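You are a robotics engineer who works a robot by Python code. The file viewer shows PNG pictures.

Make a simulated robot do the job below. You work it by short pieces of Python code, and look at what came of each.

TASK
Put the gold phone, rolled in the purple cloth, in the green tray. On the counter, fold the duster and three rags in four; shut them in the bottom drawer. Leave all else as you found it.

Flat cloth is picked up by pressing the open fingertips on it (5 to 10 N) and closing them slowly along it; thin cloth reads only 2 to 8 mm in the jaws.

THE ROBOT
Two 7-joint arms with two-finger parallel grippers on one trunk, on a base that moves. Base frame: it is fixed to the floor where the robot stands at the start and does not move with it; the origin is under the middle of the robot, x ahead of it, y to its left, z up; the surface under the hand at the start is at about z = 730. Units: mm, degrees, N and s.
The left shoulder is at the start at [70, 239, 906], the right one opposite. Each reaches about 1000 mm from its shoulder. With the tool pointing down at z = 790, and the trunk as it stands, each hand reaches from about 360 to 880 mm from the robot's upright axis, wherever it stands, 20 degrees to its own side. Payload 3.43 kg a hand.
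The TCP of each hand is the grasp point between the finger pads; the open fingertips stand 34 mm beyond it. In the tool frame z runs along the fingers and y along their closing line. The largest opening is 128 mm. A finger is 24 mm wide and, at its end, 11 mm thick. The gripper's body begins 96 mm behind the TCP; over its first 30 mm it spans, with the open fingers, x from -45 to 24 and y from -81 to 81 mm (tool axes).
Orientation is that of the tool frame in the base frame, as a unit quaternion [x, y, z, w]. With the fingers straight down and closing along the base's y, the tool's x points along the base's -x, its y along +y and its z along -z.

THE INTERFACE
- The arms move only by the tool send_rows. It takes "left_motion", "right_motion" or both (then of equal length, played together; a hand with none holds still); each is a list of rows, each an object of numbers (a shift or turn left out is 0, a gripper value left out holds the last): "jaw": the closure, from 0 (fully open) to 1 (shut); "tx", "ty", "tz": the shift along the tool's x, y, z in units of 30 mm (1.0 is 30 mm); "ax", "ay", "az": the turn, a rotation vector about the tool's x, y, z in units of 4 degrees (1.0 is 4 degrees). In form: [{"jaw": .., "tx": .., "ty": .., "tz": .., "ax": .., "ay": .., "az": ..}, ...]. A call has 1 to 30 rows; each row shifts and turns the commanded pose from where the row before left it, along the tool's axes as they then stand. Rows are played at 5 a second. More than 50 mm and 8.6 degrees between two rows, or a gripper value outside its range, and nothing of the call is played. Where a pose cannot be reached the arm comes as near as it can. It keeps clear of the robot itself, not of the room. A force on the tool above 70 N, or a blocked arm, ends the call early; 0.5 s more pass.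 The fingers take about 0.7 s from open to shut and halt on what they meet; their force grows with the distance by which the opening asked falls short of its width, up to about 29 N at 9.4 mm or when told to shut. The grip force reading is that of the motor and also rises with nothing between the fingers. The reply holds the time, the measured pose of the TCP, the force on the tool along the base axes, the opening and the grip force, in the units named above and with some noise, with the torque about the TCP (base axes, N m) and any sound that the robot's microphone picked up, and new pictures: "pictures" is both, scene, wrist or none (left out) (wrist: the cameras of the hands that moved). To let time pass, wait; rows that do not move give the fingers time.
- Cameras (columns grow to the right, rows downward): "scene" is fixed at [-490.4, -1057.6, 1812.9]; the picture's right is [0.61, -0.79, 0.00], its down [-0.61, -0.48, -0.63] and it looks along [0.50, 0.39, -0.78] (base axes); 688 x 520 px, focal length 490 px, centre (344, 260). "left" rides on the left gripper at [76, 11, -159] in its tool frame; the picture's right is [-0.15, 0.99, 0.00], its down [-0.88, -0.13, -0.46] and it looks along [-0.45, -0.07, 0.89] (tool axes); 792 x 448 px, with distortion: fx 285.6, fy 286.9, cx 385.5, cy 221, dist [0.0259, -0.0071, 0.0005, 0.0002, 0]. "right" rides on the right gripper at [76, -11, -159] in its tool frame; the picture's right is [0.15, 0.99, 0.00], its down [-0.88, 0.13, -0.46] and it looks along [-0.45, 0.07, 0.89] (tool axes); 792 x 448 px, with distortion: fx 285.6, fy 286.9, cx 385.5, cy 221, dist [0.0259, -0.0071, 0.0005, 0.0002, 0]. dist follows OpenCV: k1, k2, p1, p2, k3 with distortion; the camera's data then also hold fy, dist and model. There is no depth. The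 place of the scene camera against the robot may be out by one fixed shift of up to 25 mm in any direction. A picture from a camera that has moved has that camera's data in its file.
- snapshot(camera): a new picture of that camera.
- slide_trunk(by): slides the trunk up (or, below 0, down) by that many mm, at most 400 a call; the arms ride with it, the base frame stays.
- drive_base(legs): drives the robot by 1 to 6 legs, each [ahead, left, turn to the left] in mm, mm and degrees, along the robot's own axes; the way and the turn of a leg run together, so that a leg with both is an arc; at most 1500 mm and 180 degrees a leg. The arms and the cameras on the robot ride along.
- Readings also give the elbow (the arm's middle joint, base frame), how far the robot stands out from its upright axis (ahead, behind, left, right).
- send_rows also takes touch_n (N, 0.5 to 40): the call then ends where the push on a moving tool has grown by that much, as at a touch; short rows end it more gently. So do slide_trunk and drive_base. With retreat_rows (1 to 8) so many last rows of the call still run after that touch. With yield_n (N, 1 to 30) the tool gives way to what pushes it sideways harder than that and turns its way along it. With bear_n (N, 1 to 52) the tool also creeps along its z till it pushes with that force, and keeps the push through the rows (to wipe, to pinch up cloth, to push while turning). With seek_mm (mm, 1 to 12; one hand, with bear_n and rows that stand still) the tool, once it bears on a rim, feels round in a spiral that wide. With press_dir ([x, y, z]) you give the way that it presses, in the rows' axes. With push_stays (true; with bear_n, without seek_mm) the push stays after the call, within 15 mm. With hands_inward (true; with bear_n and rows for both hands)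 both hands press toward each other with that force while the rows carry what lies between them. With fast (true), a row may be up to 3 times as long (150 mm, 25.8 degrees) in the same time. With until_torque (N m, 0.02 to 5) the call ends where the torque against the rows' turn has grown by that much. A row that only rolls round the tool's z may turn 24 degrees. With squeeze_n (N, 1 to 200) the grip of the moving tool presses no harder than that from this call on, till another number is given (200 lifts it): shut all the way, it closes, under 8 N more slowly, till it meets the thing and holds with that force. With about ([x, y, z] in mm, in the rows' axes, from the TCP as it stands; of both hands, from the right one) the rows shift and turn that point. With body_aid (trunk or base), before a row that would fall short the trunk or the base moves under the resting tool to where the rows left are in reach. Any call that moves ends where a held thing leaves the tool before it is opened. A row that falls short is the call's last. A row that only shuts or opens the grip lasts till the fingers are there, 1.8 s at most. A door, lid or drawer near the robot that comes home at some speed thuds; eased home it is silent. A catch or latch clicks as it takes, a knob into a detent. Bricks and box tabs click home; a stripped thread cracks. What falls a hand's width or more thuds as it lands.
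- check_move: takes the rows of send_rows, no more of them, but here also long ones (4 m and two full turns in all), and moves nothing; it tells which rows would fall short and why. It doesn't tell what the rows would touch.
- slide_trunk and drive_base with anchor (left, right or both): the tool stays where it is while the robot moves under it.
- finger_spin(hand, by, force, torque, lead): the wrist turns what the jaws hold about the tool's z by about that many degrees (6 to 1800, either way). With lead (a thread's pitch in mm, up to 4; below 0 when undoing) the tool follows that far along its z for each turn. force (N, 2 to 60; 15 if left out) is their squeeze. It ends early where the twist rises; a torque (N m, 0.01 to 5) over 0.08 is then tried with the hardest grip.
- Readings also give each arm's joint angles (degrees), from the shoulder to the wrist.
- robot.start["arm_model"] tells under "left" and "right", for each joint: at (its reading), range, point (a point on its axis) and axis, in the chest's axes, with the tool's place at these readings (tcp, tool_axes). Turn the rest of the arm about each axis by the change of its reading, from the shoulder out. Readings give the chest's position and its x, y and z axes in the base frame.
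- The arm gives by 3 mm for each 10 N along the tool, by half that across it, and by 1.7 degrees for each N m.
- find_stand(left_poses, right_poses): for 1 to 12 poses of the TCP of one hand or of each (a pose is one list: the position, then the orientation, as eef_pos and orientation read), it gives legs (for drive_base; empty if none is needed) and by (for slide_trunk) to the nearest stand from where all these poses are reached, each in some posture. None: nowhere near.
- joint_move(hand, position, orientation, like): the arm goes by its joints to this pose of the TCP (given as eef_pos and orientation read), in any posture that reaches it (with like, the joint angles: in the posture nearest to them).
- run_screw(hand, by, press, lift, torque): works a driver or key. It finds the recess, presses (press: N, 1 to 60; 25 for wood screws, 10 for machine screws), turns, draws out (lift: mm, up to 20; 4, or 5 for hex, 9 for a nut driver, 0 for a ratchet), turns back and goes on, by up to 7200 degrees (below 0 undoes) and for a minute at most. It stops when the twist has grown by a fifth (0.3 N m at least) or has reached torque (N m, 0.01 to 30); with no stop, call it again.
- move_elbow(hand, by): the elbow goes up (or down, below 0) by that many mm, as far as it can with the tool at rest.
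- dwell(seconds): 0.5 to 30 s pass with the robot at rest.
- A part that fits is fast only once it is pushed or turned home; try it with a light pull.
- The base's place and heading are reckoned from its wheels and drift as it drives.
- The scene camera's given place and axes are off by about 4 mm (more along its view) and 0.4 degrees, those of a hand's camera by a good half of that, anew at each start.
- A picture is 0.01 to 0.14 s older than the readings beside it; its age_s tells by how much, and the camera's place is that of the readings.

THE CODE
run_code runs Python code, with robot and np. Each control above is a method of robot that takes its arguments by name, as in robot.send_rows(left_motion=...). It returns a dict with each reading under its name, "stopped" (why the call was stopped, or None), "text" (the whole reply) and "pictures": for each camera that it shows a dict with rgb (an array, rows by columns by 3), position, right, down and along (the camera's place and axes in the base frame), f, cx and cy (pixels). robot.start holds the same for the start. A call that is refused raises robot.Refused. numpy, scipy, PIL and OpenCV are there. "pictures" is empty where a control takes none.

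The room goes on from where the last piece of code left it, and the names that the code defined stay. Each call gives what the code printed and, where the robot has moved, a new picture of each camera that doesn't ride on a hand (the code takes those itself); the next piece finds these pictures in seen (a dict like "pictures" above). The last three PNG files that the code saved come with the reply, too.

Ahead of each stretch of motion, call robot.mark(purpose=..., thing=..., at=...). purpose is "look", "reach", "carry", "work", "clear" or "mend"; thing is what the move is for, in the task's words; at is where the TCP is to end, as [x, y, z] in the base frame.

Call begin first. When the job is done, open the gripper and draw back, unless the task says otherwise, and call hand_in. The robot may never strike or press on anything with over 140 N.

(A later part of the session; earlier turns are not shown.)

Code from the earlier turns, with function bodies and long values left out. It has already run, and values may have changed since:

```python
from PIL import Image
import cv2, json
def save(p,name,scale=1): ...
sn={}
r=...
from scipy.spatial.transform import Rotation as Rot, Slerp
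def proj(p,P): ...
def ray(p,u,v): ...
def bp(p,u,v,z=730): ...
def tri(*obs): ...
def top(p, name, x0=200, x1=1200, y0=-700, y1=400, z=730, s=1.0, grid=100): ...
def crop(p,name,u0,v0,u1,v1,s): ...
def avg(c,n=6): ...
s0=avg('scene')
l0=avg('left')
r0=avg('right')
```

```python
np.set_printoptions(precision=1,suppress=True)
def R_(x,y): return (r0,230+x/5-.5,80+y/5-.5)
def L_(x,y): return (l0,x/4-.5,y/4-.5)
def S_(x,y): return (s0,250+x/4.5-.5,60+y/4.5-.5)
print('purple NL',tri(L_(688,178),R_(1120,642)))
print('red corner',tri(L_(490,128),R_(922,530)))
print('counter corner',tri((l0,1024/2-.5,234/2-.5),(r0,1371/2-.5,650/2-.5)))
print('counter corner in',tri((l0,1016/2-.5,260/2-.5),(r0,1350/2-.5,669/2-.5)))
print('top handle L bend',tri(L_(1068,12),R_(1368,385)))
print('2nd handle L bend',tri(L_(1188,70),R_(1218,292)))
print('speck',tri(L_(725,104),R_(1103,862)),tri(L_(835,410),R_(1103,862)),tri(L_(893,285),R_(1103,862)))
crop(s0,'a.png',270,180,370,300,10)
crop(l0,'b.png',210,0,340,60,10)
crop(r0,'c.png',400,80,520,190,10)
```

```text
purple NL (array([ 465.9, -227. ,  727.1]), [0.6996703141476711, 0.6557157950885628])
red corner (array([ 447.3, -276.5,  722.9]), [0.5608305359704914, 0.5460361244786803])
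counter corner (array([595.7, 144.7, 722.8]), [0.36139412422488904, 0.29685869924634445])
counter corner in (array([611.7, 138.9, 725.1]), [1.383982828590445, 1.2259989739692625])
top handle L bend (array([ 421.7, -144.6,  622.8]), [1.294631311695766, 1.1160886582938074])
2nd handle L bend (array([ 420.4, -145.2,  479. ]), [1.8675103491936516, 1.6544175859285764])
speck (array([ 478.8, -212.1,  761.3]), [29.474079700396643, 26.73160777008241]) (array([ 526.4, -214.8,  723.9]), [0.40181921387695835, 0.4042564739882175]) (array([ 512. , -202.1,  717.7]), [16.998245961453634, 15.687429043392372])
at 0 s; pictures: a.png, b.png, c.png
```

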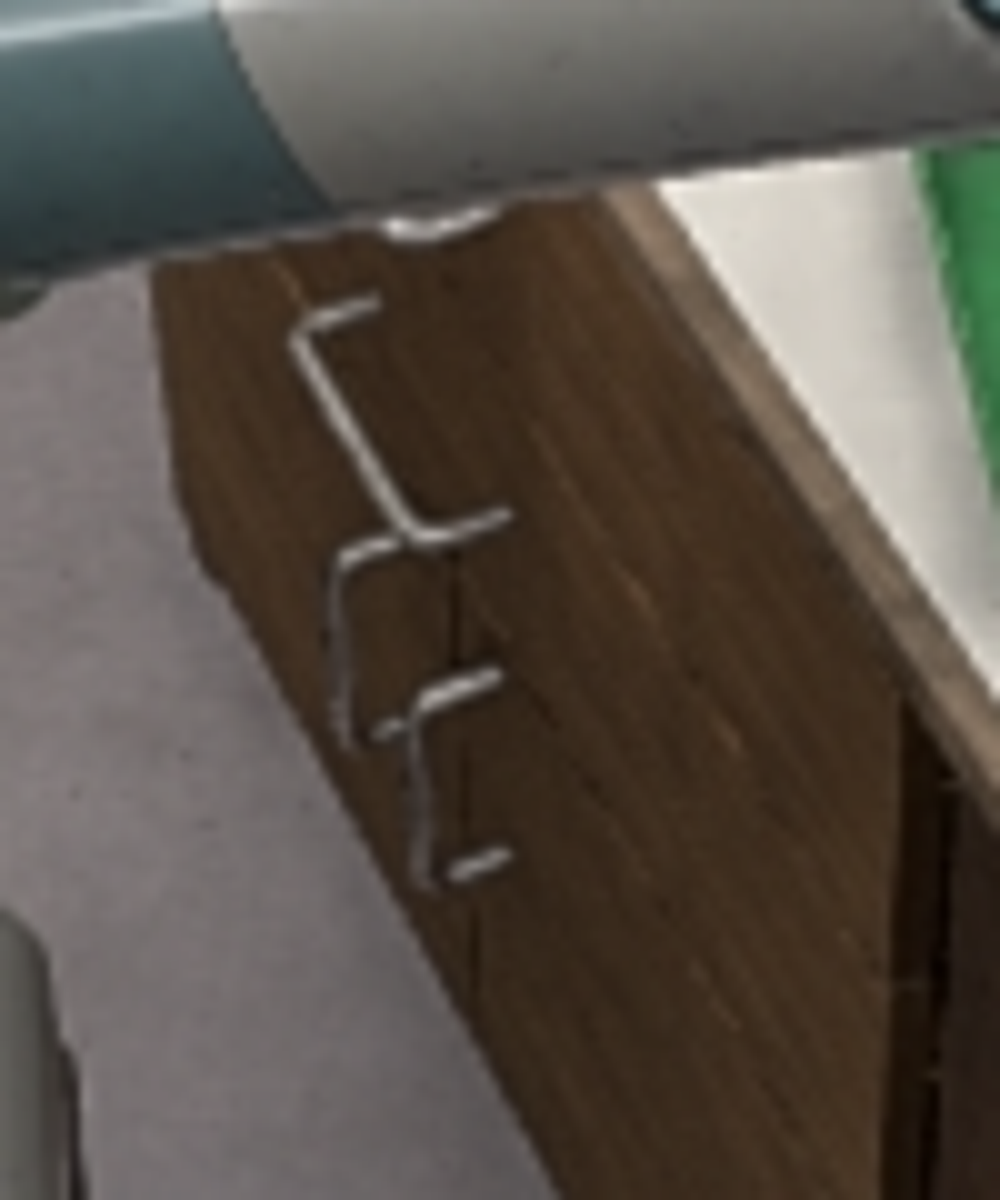

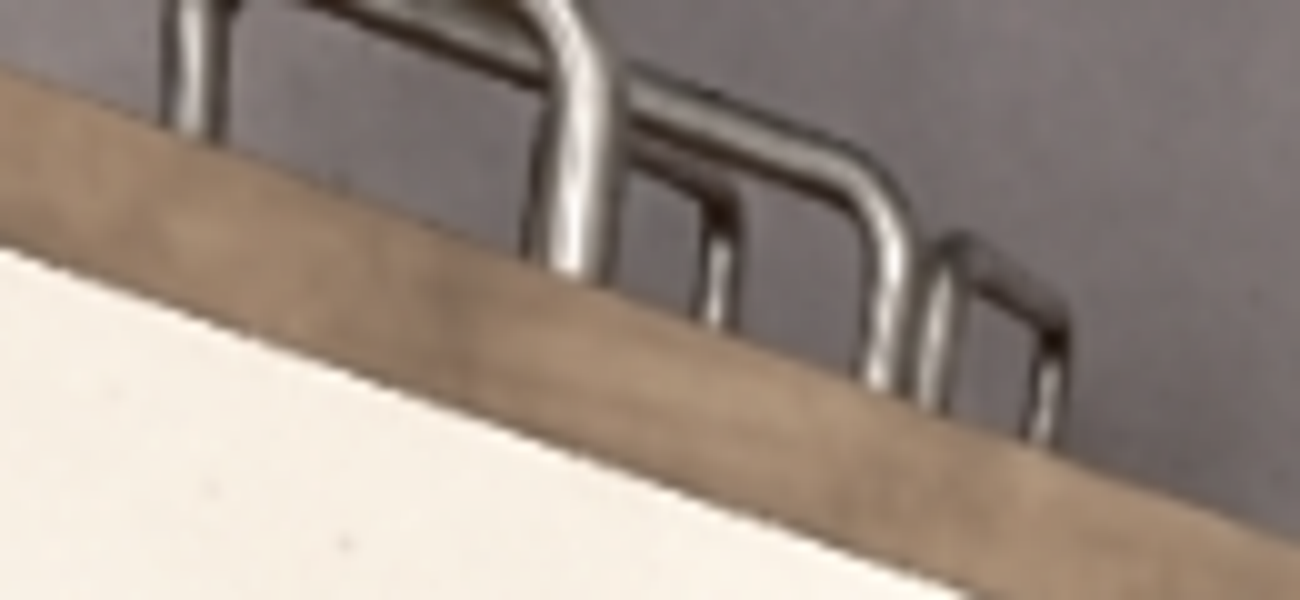

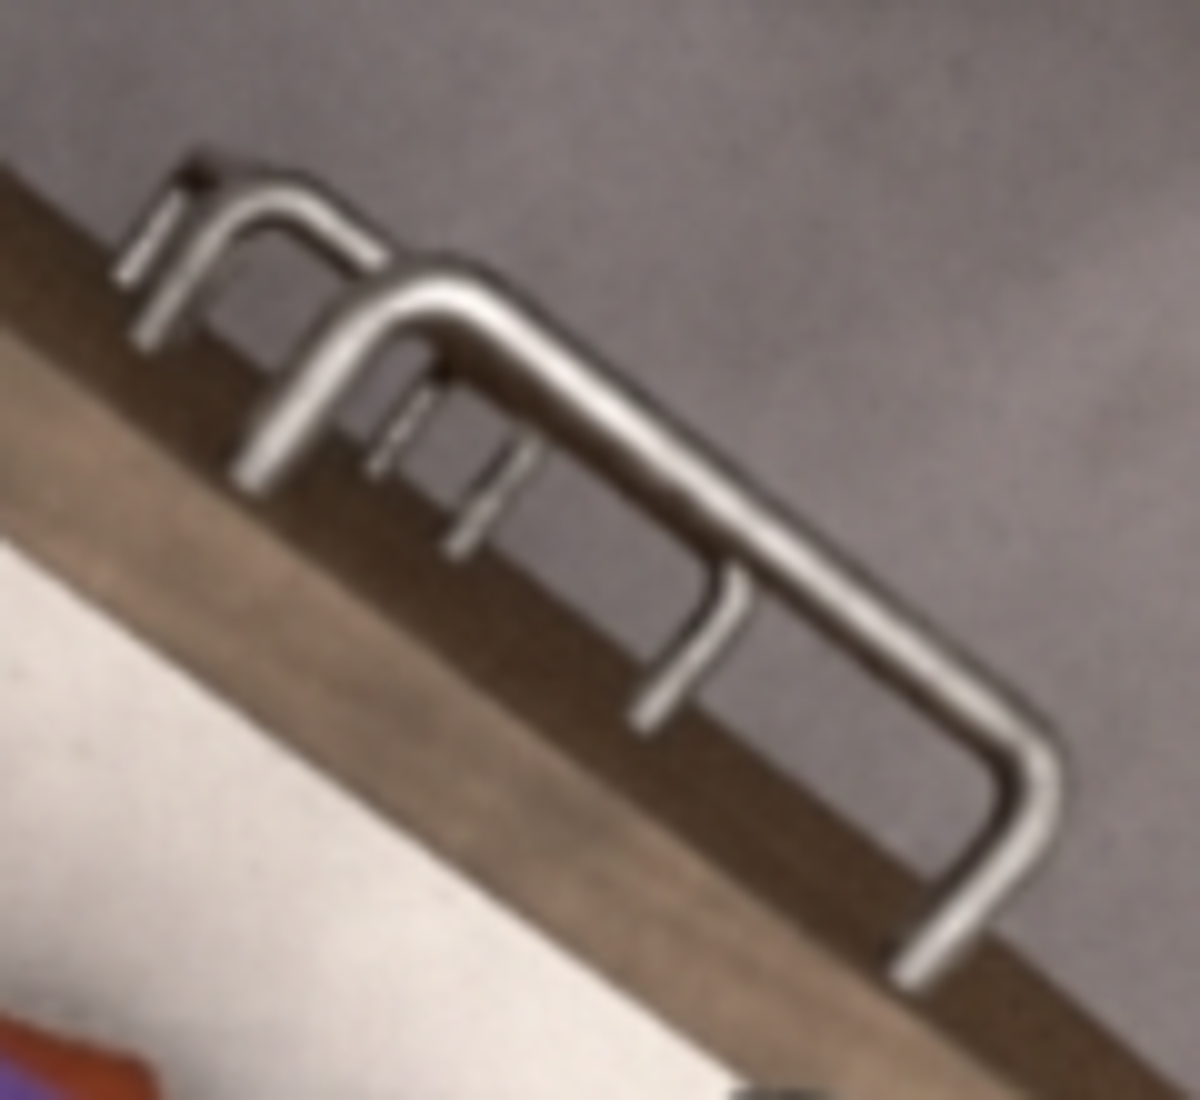

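```python
from scipy.optimize import least_squares
def R2(x,y): return (r0,400+x/10-.5,80+y/10-.5)
def L2(x,y): return (l0,210+x/10-.5,y/10-.5)
def S2(x,y): return (270+x/10-.5,180+y/10-.5)
ZC=724
h2L=tri(L2(875,185),R2(735,585))[0]
pts=[(np.array([595.7,144.7,722.8]),S_(90,207)[1:]),
     (bp(*L_(257,963),ZC+2),S_(778,467)[1:]),
     (h2L,S2(303,335)),
     (bp(r0,183/2-.5,440/2-.5,ZC+8),S_(853,643)[1:]),
     (bp(r0,147/2-.5,517/2-.5,ZC+8),S_(935,622)[1:]),
     (bp(*L_(105,968),ZC+8),S_(845,502)[1:]),
     (bp(l0,-.5+0,0,ZC),None)][:-1]
def res(d):
    p=dict(s0);p['position']=s0['position']+d
    return np.concatenate([proj(p,X)-uv for X,uv in pts]+[d/30])
f=least_squares(res,np.zeros(3));print(f.x,res(f.x));print([X for X,_ in pts])
SHIFT=f.x
def fix(p):
    q=dict(p);q['position']=p['position']+SHIFT;return q
S0=fix(s0)
print('h2 right bend',tri(R2(275,200),(S0,*S2(420,540))),'left',tri(R2(735,585),(S0,*S2(303,335)),L2(875,185)))
print('h2 feet',tri(R2(145,345),(S0,*S2(508,515))),tri(R2(640,722),(S0,*S2(376,302))))
# dense stereo on the purple cloth by plane sweep
for z in (724,745,760):
    a=top(l0,None,380,760,-520,-180,z=z,s=1.5,grid=50);b=top(r0,None,380,760,-520,-180,z=z,s=1.5,grid=50)
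    Image.fromarray(np.hstack([a,b])).save(f'z{z}.png')
```

```text
[-14.  -18.2 -12.8] [-1.3  1.6  2.8  0.8  0.3 -0.5 -1.2  0.1  0.5 -0.4 -1.2 -1.3 -0.5 -0.6
 -0.4]
[array([595.7, 144.7, 722.8]), array([ 675.6, -501.5,  726. ]), array([ 421.3, -145. ,  477.2]), array([ 538.1, -632.6,  732. ]), array([ 596.2, -669.7,  732. ]), array([ 667.1, -548.1,  732. ])]
h2 right bend (array([ 371. , -244.1,  470.5]), [0.3745773644803917, 0.13808203189571772]) left (array([ 420.8, -144.7,  475.4]), [1.7012249771839967, 0.2319553902862837, 1.3854885827805008])
h2 feet (array([ 398.1, -263.1,  473.4]), [0.1604217998742469, 0.0404384609818822]) (array([ 450.5, -155.5,  475.2]), [0.49092389962579736, 0.19849383952899483])
at 0 s; pictures: z724.png, z745.png, z760.png
```

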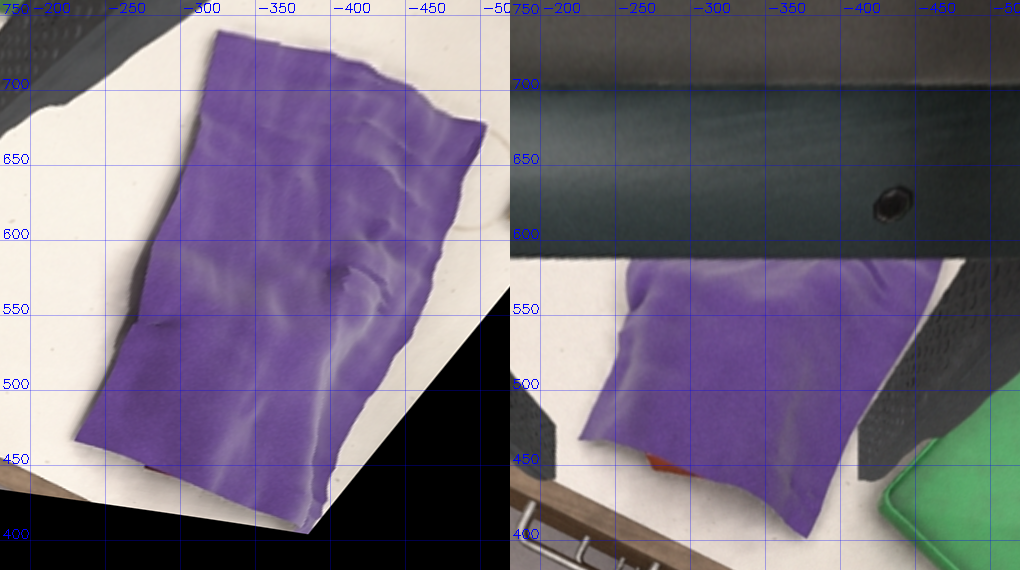

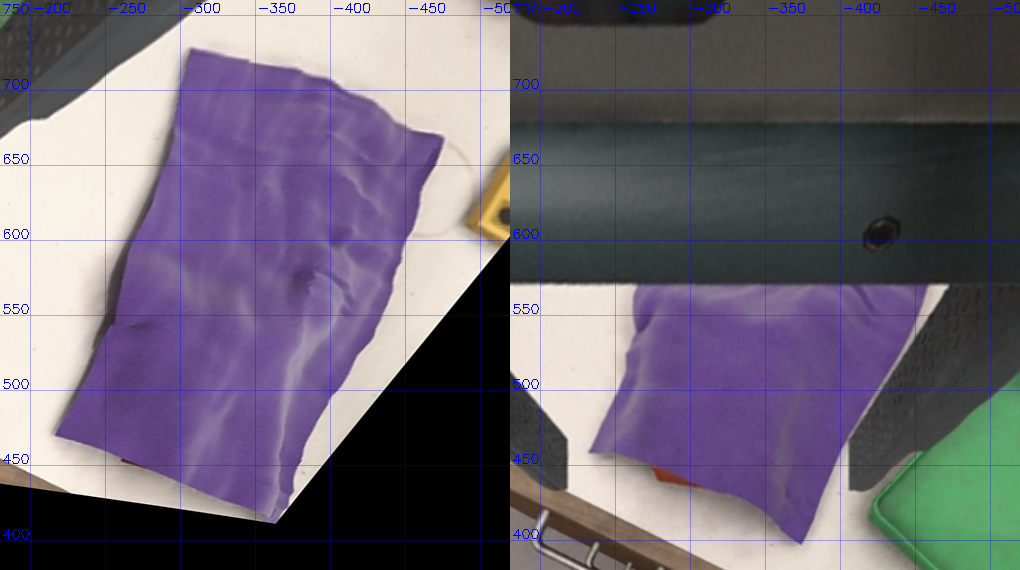

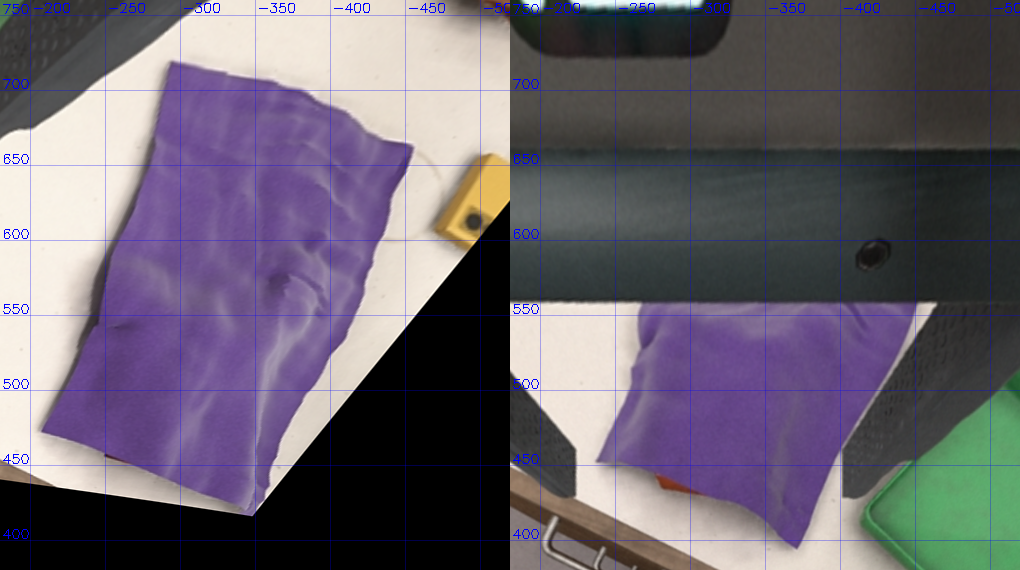

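```python
# front edge direction
e1=bp(l0,1024/2-.5,234/2-.5,ZC);e2=bp(r0,230+640/5-.5,80-.5,ZC);print(e1,e2,np.degrees(np.arctan2(e1[0]-e2[0],e1[1]-e2[1])))
TH=np.radians(-25.7)
RC=Rot.from_euler('z',TH).as_matrix()   # counter frame -> base frame
def B(c): return RC@np.asarray(c,float)
def C(b): return RC.T@np.asarray(b,float)
def camC(p,scene=False):
    q=dict(p)
    q['position']=C(p['position']+(SHIFT if scene else 0))
    for k in('right','down','along'): q[k]=C(p[k])
    return q
SC=camC(s0,True);LC=camC(l0);RCm=camC(r0)
top(SC,'a.png',400,1250,-800,500,z=ZC,s=1.1)
crop(s0,'b.png',110,230,300,410,6)
print('base front',tri((r0,935/2,118/2),(S0,549/2,548/2)),tri((r0,1135/2,140/2),(S0,465/2,493/2)))
print('door handle', C(tri(R2(195,178),(S0,*S2(428,880)))[0]),C(tri(R2(445,375),(S0,*S2(348,742)))[0]))
print('h2',C([420.8,-144.7,475.4]),C([371,-244.1,470.5]),C([398.1,-263.1,473.4]),C([450.5,-155.5,475.2]))
```

```text
[595.8 144.1 724. ] [ 350.8 -349.5  724. ] 26.402548048773074
base front (array([ 276.9, -123. ,  223.7]), [4.447273183332061, 2.3811103992465705]) (array([269.7, 119.8, 227.1]), [1.8223774577854217, 0.8568247310020917])
door handle [441.4 -44.4 252.1] [442.   37.3 250. ]
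h2 [441.9  52.1 475.4] [440.2 -59.1 470.5] [472.8 -64.4 473.4] [473.4  55.2 475.2]
at 0 s; pictures: a.png, b.png
```

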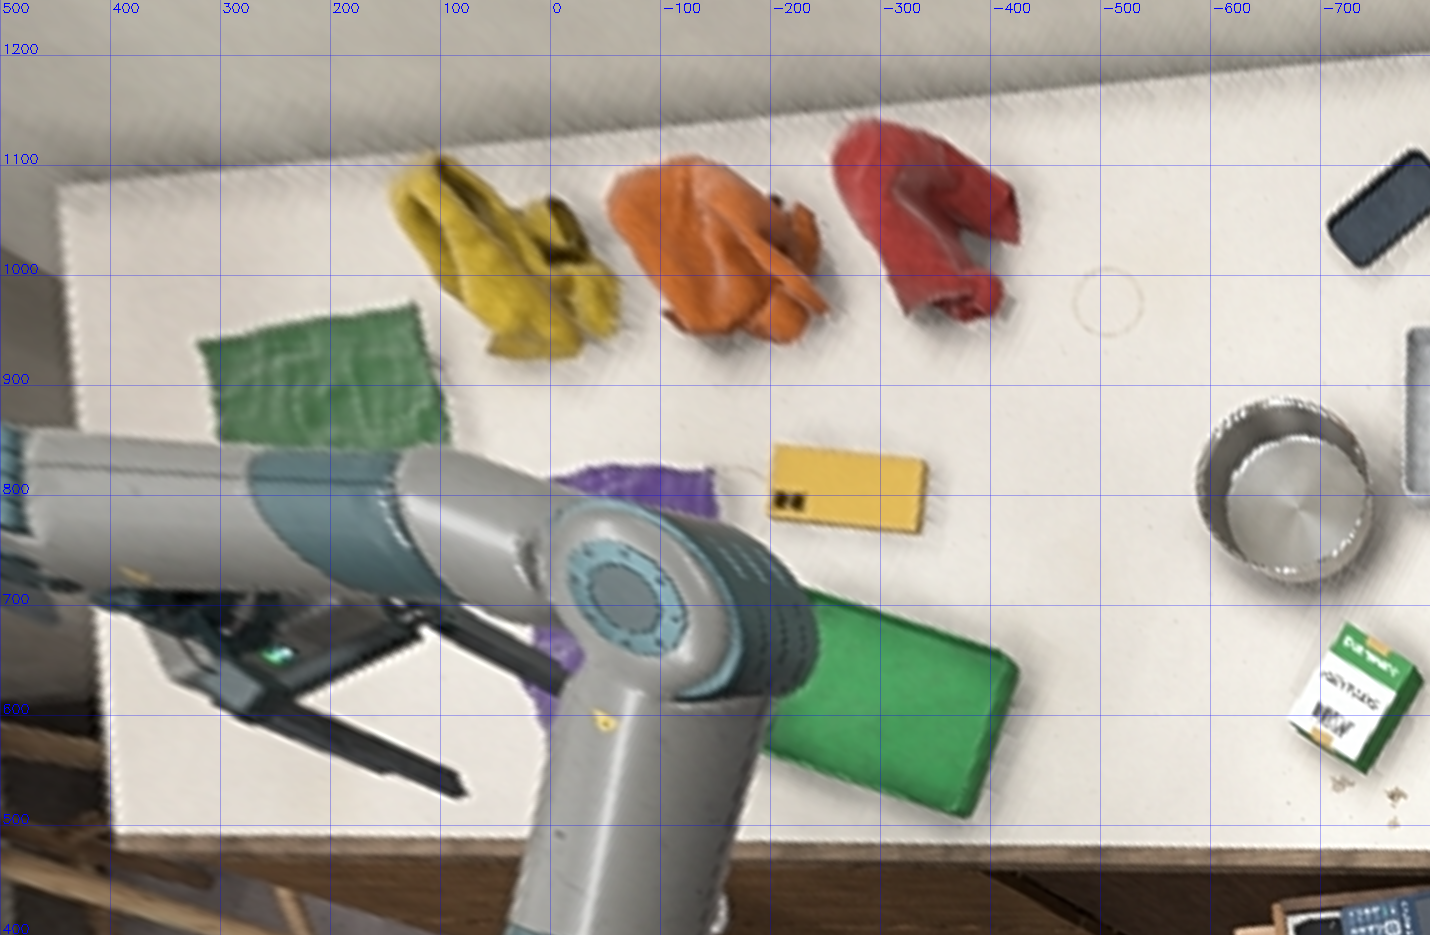

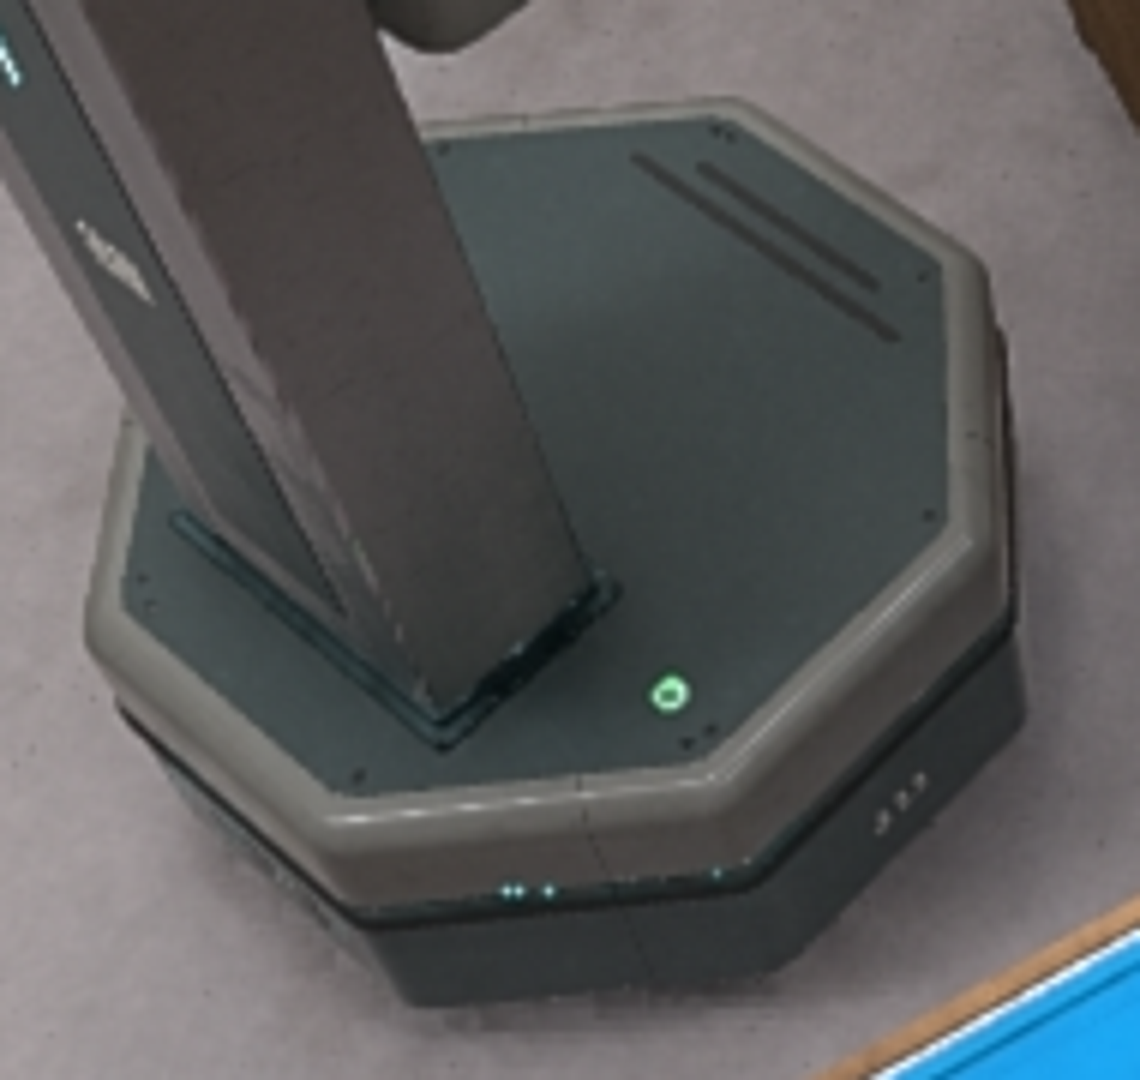

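```python
TH=np.radians(-26.4)
RC=Rot.from_euler('z',TH).as_matrix(); RCr=Rot.from_matrix(RC)
ST=dict(robot.start)
def upd(r):
    for k,v in r.items():
        if k not in('pictures',): ST[k]=v
    return r
R0=Rot.from_quat([0,1,0,0])
def ori(yaw=0,pitch=0,roll=0):
    """counter frame. yaw about vertical first; then pitch>0 points the fingers ahead (+a), roll>0 points them to the left (+l)"""
    return Rot.from_euler('x',roll,degrees=True)*Rot.from_euler('y',-pitch,degrees=True)*Rot.from_euler('z',yaw,degrees=True)*R0
def pose(h): return C(ST[h+'_eef_pos']), RCr.inv()*Rot.from_quat(ST[h+'_orientation'])
AM=robot.start['arm_model']
def fk(h,q,links=False):
    m=AM[h];R=np.eye(3);t=np.zeros(3);L=[]
    for i in range(7):
        ax=np.array(m['axis'][i]);ax/=np.linalg.norm(ax);pt=np.array(m['point'][i])
        L.append(R@pt+t)
        Ri=Rot.from_rotvec(ax*np.radians(q[i]-m['at'][i])).as_matrix()
        t=R@(pt-Ri@pt)+t;R=R@Ri
    P=R@np.array(m['tcp'])+t;Rt=R@np.array(m['tool_axes']).T
    return (P,Rt,L) if links else (P,Rt)
def ik(h,P,Rr,q0=None,chest=None):
    if q0 is None:q0=np.array(ST[h+'_joint angles'],float)
    if chest is None:
        cp=C(ST['chest position']);cR=RC.T@np.array(ST['chest axes']).T
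    else: cp=np.array(chest,float);cR=np.eye(3)
    Pc=cR.T@(np.array(P)-cp);Rc=cR.T@Rr.as_matrix()
    lo,hi=np.array(AM[h]['range']).T
    def res(q):
        p,R=fk(h,q);return np.r_[p-Pc,Rot.from_matrix(R@Rc.T).as_rotvec()*300,(q-q0)*.01]
    f=least_squares(res,np.clip(q0,lo+3.1,hi-3.1),bounds=(lo+3,hi-3))
    e=res(f.x);L=fk(h,f.x,True)[2]
    return f.x,np.linalg.norm(e[:6]),cR@L[3]+cp
for h,P,Rr in [('right',(800,-270,760),ori(90)),('right',(800,-270,760),ori(-90)),('right',(560,-80,760),ori(90)),('right',(560,-80,760),ori(-90)),
   ('right',(810,-70,760),ori(90,-30)),('right',(810,-70,760),ori(-90,-30)),('right',(700,-70,760),ori(90,40)),('right',(700,-70,760),ori(-90,40)),
   ('left',(810,-70,760),ori(90)),('left',(810,-70,760),ori(-90)),('left',(560,-70,760),ori(90)),('left',(560,-70,760),ori(-90)),
   ('right',(980,-350,780),ori(0,20)),('left',(950,20,780),ori(0,20))]:
    q,e,el=ik(h,P,Rr,chest=(103,0,905));print(h,P,q,round(e,1),el)
```

```text
right (800, -270, 760) [ 129.1   28.4 -144.   116.5 -102.1   47.2 -169. ] 182.8 [ 484.9 -424.6 1130.5]
right (800, -270, 760) [ 111.4   34.3 -114.7   78.2  -69.9   82.3  -51.4] 0.0 [ 519.  -455.1 1030.2]
right (560, -80, 760) [  82.6   24.4  -65.2  124.2  -83.6  112.  -169. ] 11.9 [ 570.5 -388.2  869.3]
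right (560, -80, 760) [ 122.6   25.4 -114.   122.9  -68.5   67.9   -3. ] 0.0 [ 512.9 -394.4 1111.7]
right (810, -70, 760) [  82.8   17.3  -64.7   84.3  -76.2  112.  -169. ] 207.7 [ 586.1 -337.4  869.5]
right (810, -70, 760) [ 101.7   -7.3 -144.    20.1  -23.7  112.   -69.7] 11.9 [ 588.4 -164.6  967.4]
right (700, -70, 760) [ 115.1   23.8 -113.6  125.6 -119.    75.1 -161.4] 0.0 [ 540.3 -383.5 1067.3]
right (700, -70, 760) [  93.2   27.6  -87.8  125.6 -125.1   96.1    5.5] 0.0 [ 563.5 -407.8  931.1]
left (810, -70, 760) [ 107.1   -4.7 -112.1   51.9  118.1  -83.3  141.6] 0.0 [ 578.5  175.4 1019.8]
left (810, -70, 760) [101.5  -3.2 -98.6  51.9 104.8 -90.1 -35.8] 0.0 [587.6 184.7 986.9]
left (560, -70, 760) [ 138.    -5.2 -129.5  108.1  139.7  -46.9  164.2] 0.0 [ 468.   177.2 1207.7]
left (560, -70, 760) [104.4   7.8 -91.7 108.1 103.9 -85.9   9.6] 0.0 [ 584.9  266.9 1012.3]
right (980, -350, 780) [ 102.3   24.8 -107.5   38.5  -77.7   71.9 -167.3] 0.0 [ 564.  -389.8  983.9]
left (950, 20, 780) [ 103.3   -0.2 -107.9   41.    99.3  -73.5   40.9] 0.0 [588.3 208.1 995.8]
at 0 s; pictures: none, as the robot has not moved
```

```python
def mark(purpose,thing,at): robot.mark(purpose=purpose,thing=thing,at=[float(v) for v in B(at)])
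def cam(c,n=4): return camC(avg(c,n),c=='scene')
def rep(r=None):
    if r is not None and r.get('stopped'): print('STOPPED',r['stopped'])
    for h in('left','right'):
        p,R=pose(h);print(h,p,'z-ax',np.round(R.apply([0,0,1]),2).tolist(),'y-ax',np.round(R.apply([0,1,0]),2).tolist(),'F',C(ST[h+'_contact_force']),'gap',ST[h+'_finger_gap'],'gf',ST[h+'_gripper_force'],'q',np.round(ST[h+'_joint angles']).astype(int).tolist())
mark('reach','gold phone',(519,-312,866))
r=upd(robot.drive_base(legs=[[99,-23,-26.1]]));print(r['text']);rep(r)
S=cam('scene');L=cam('left');Rr=cam('right')
save(L,'a.png',2);save(Rr,'b.png',2);top(S,'c.png',400,1250,-800,500,z=ZC,s=1.1)
```

```text
t: 1.8
left_eef_pos: [629.6, -314.2, 935.7]
left_orientation: [0.222, 0.975, 0.001, -0.001]
left_contact_force: [-1.0, -0.9, -0.1]
left_moment: [0.16, -0.22, -0.02]
left_finger_gap: 128.1
left_gripper_force: 0.2
left_joint angles: [120.2, 10.3, -95.6, 76.6, 118.8, -96.9, 66.6]
left_elbow: [611.0, 21.0, 1118.0]
right_eef_pos: [333.2, -506.1, 866.6]
right_orientation: [0.222, 0.975, 0.0, -0.001]
right_contact_force: [0.2, -0.3, 0.4]
right_moment: [0.07, 0.04, -0.01]
right_finger_gap: 128.1
right_gripper_force: 0.1
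right_joint angles: [128.9, 61.7, -101.2, 127.7, -61.5, 97.3, -114.2]
right_elbow: [59.0, -697.0, 1046.0]
trunk travel left (down, up): [-386.0, 554.0]
robot x, y, heading: [93.3, -45.2, -25.8]
stands out: [650.0, 300.0, 360.0, 680.0]
chest position: [93.1, -46.4, 905.4]
chest axes: [[0.9014, -0.4329, -0.0032], [0.4329, 0.9014, 0.0008], [0.0025, -0.0021, 1.0]]
left [703.6  -1.5 935.7] z-ax [-0.0, 0.0, -1.0] y-ax [-0.01, 1.0, 0.0] F [-0.5 -1.3 -0.1] gap 128.1 gf 0.2 q [120, 10, -96, 77, 119, -97, 67]
right [ 523.5 -305.2  866.6] z-ax [-0.0, -0.0, -1.0] y-ax [-0.01, 1.0, -0.0] F [ 0.3 -0.2  0.4] gap 128.1 gf 0.1 q [129, 62, -101, 128, -62, 97, -114]
at 2 s; pictures: scene, a.png, b.png, c.png
```

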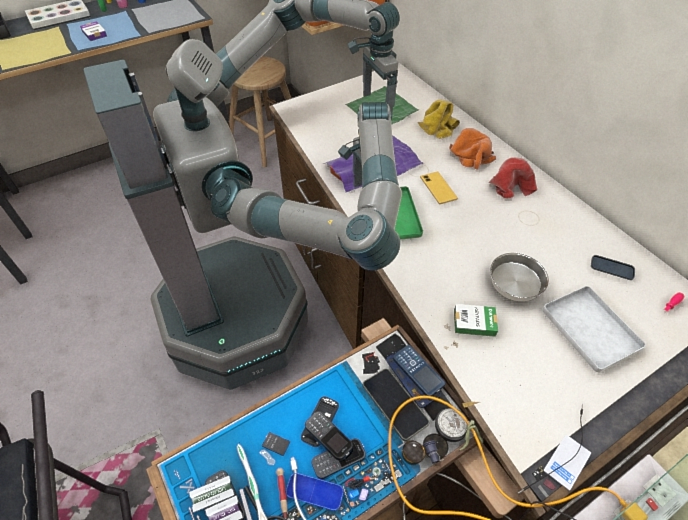

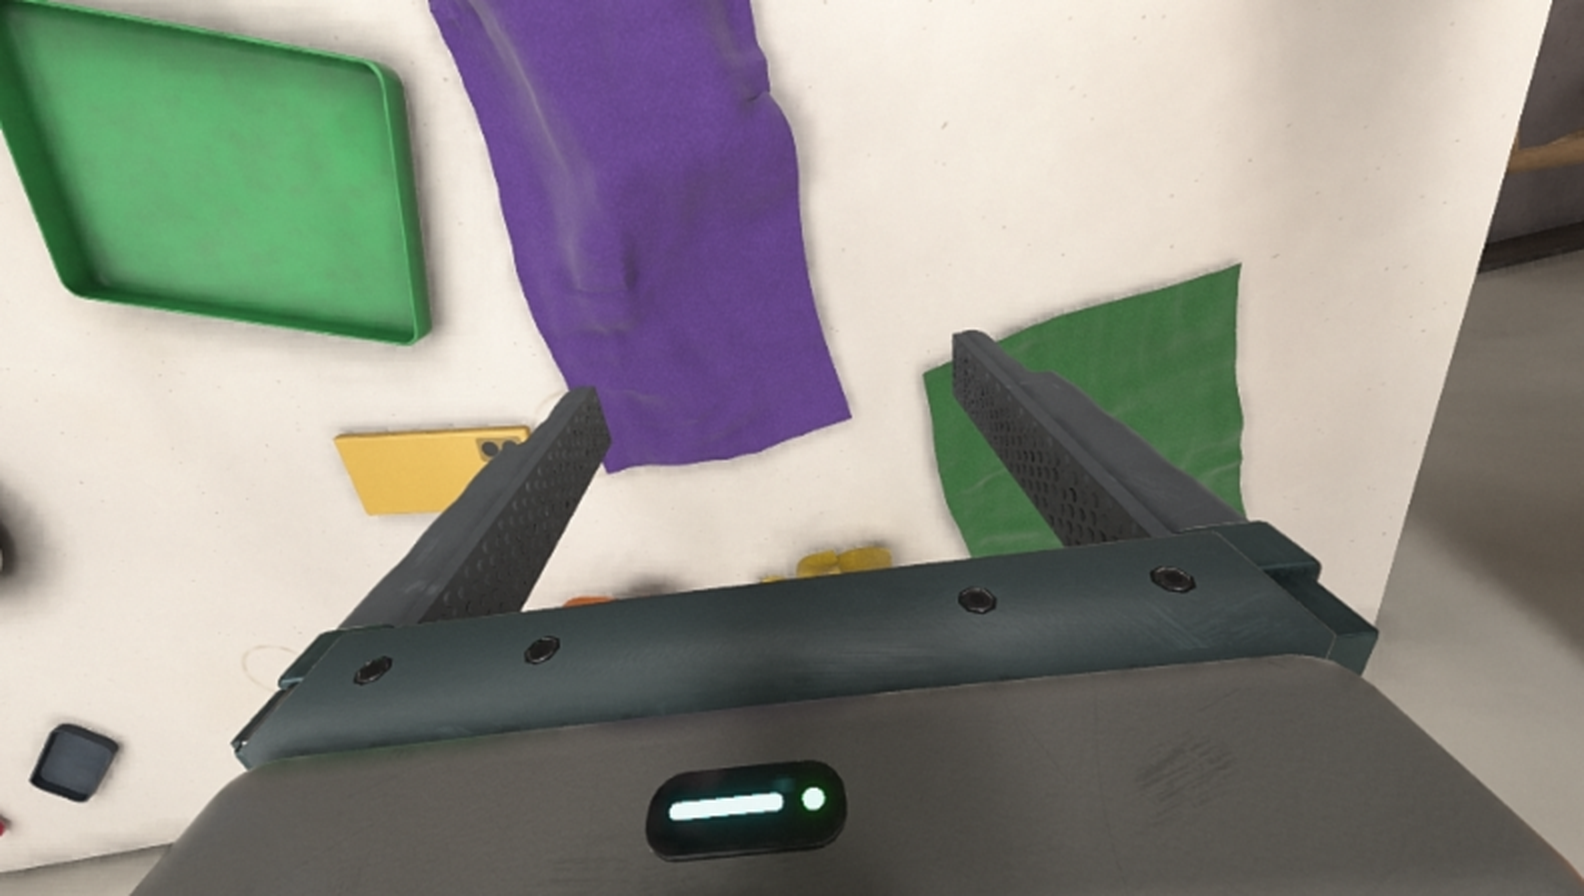

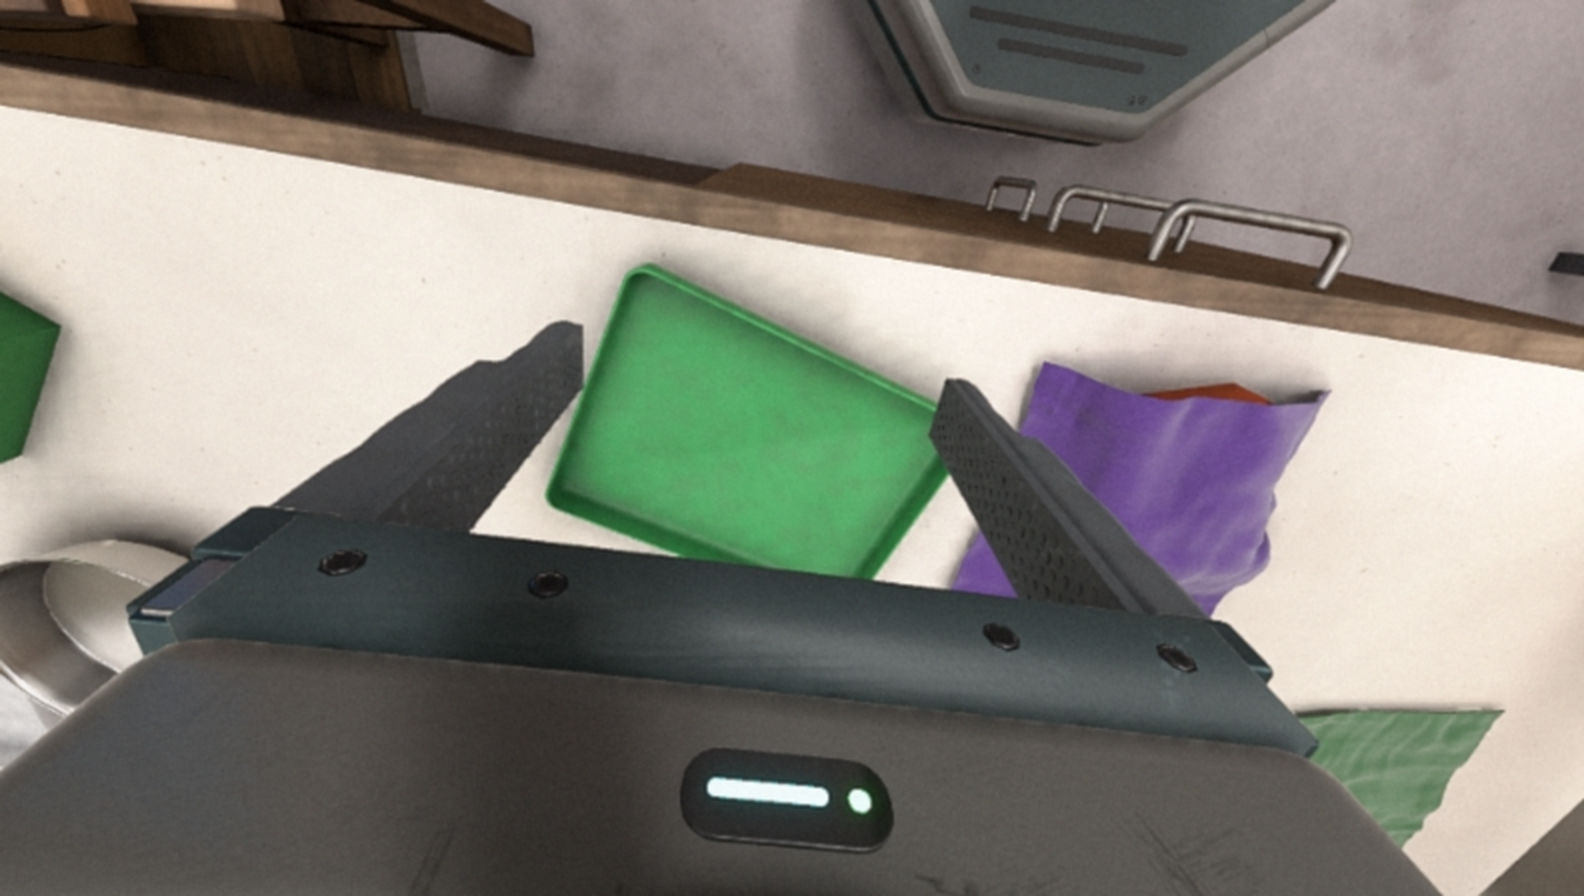

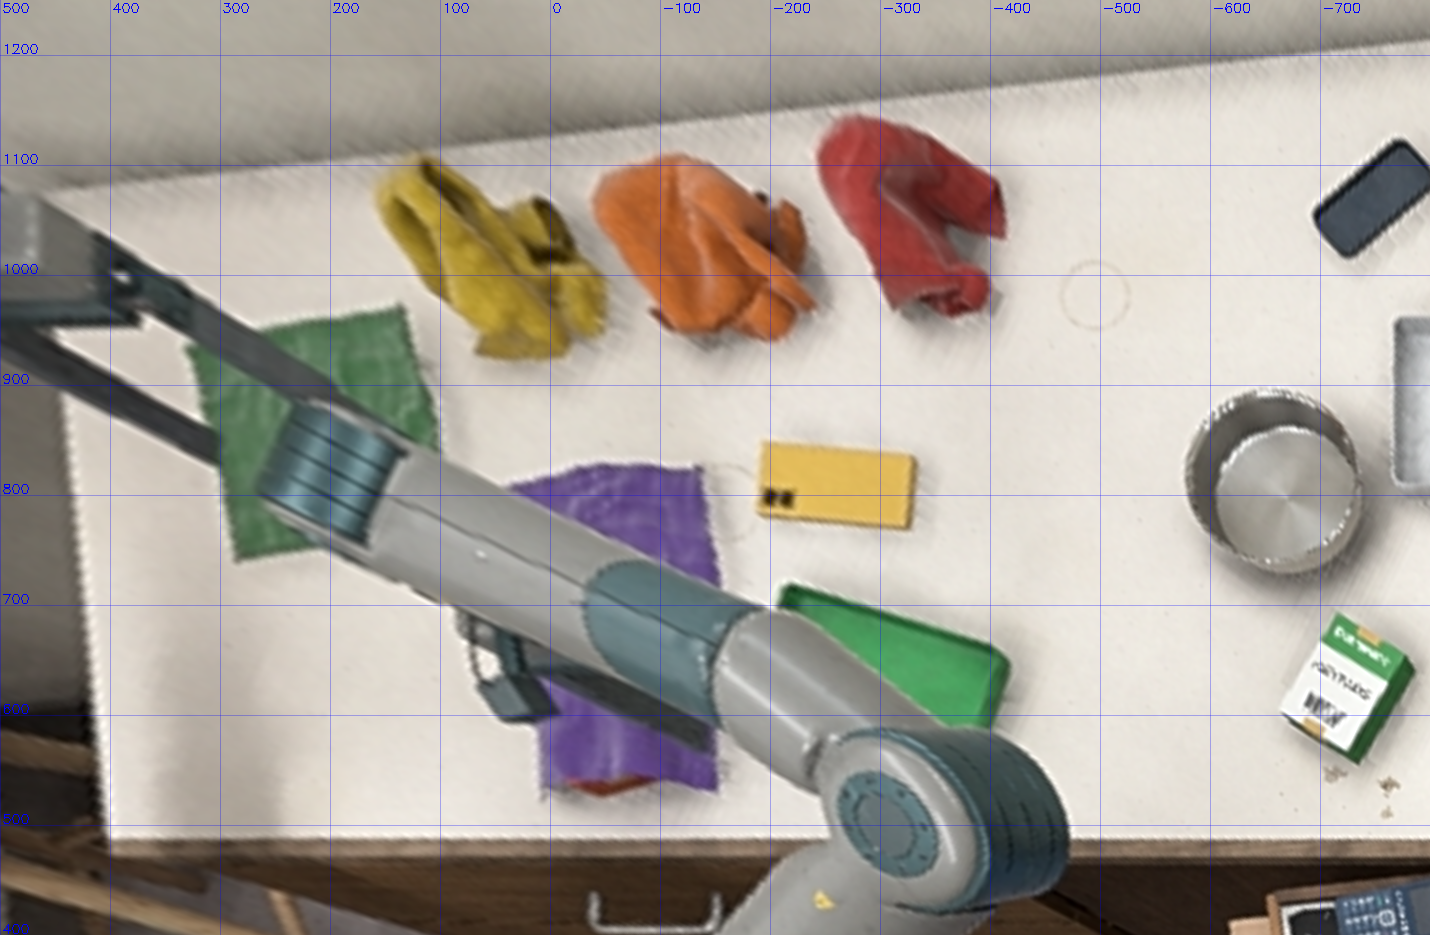

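```python
top(L,'a.png',500,960,-460,340,z=ZC+2,s=1.8,grid=50)
crop(Rr,'b.png',490,150,690,320,7)
a=top(L,None,720,900,-380,-150,z=ZC+8,s=3,grid=50);b=top(Rr,None,480,660,-200,30,z=ZC,s=3,grid=50)
Image.fromarray(np.hstack([a,b])).save('c.png')
LC=camC(l0);RCm=camC(r0)
print('red corner',tri((RCm,*R_(922,530)[1:]),(Rr,1235/2-.5,383/2-.5)))
print('purple NL',tri((RCm,*R_(1120,642)[1:]),(Rr,1331/2-.5,391/2-.5)),'NR',tri((RCm,*R_(478,250)[1:]),(Rr,1046/2-.5,362/2-.5)))
print('purple FL',tri((LC,*L_(797,1043)[1:]),(L,851/2-.5,417/2-.5)),'FR',tri((LC,*L_(257,963)[1:]),(L,608/2-.5,473/2-.5)))
```

```text
red corner (array([520.1, -51.5, 732.3]), [0.5908803938125542, 0.6172608664514053])
purple NL (array([515.9,   1.2, 732.4]), [0.33213845256235197, 0.36725546464905107]) NR (array([ 523.2, -159. ,  737.2]), [0.3696797453779199, 0.3542833709268512])
purple FL (array([800.3,  40.7, 731. ]), [0.31898583069503955, 0.3805851710906794]) FR (array([ 817.9, -137.6,  736.8]), [0.12172426861804411, 0.05468939024030953])
at 2 s; pictures: a.png, b.png, c.png
```

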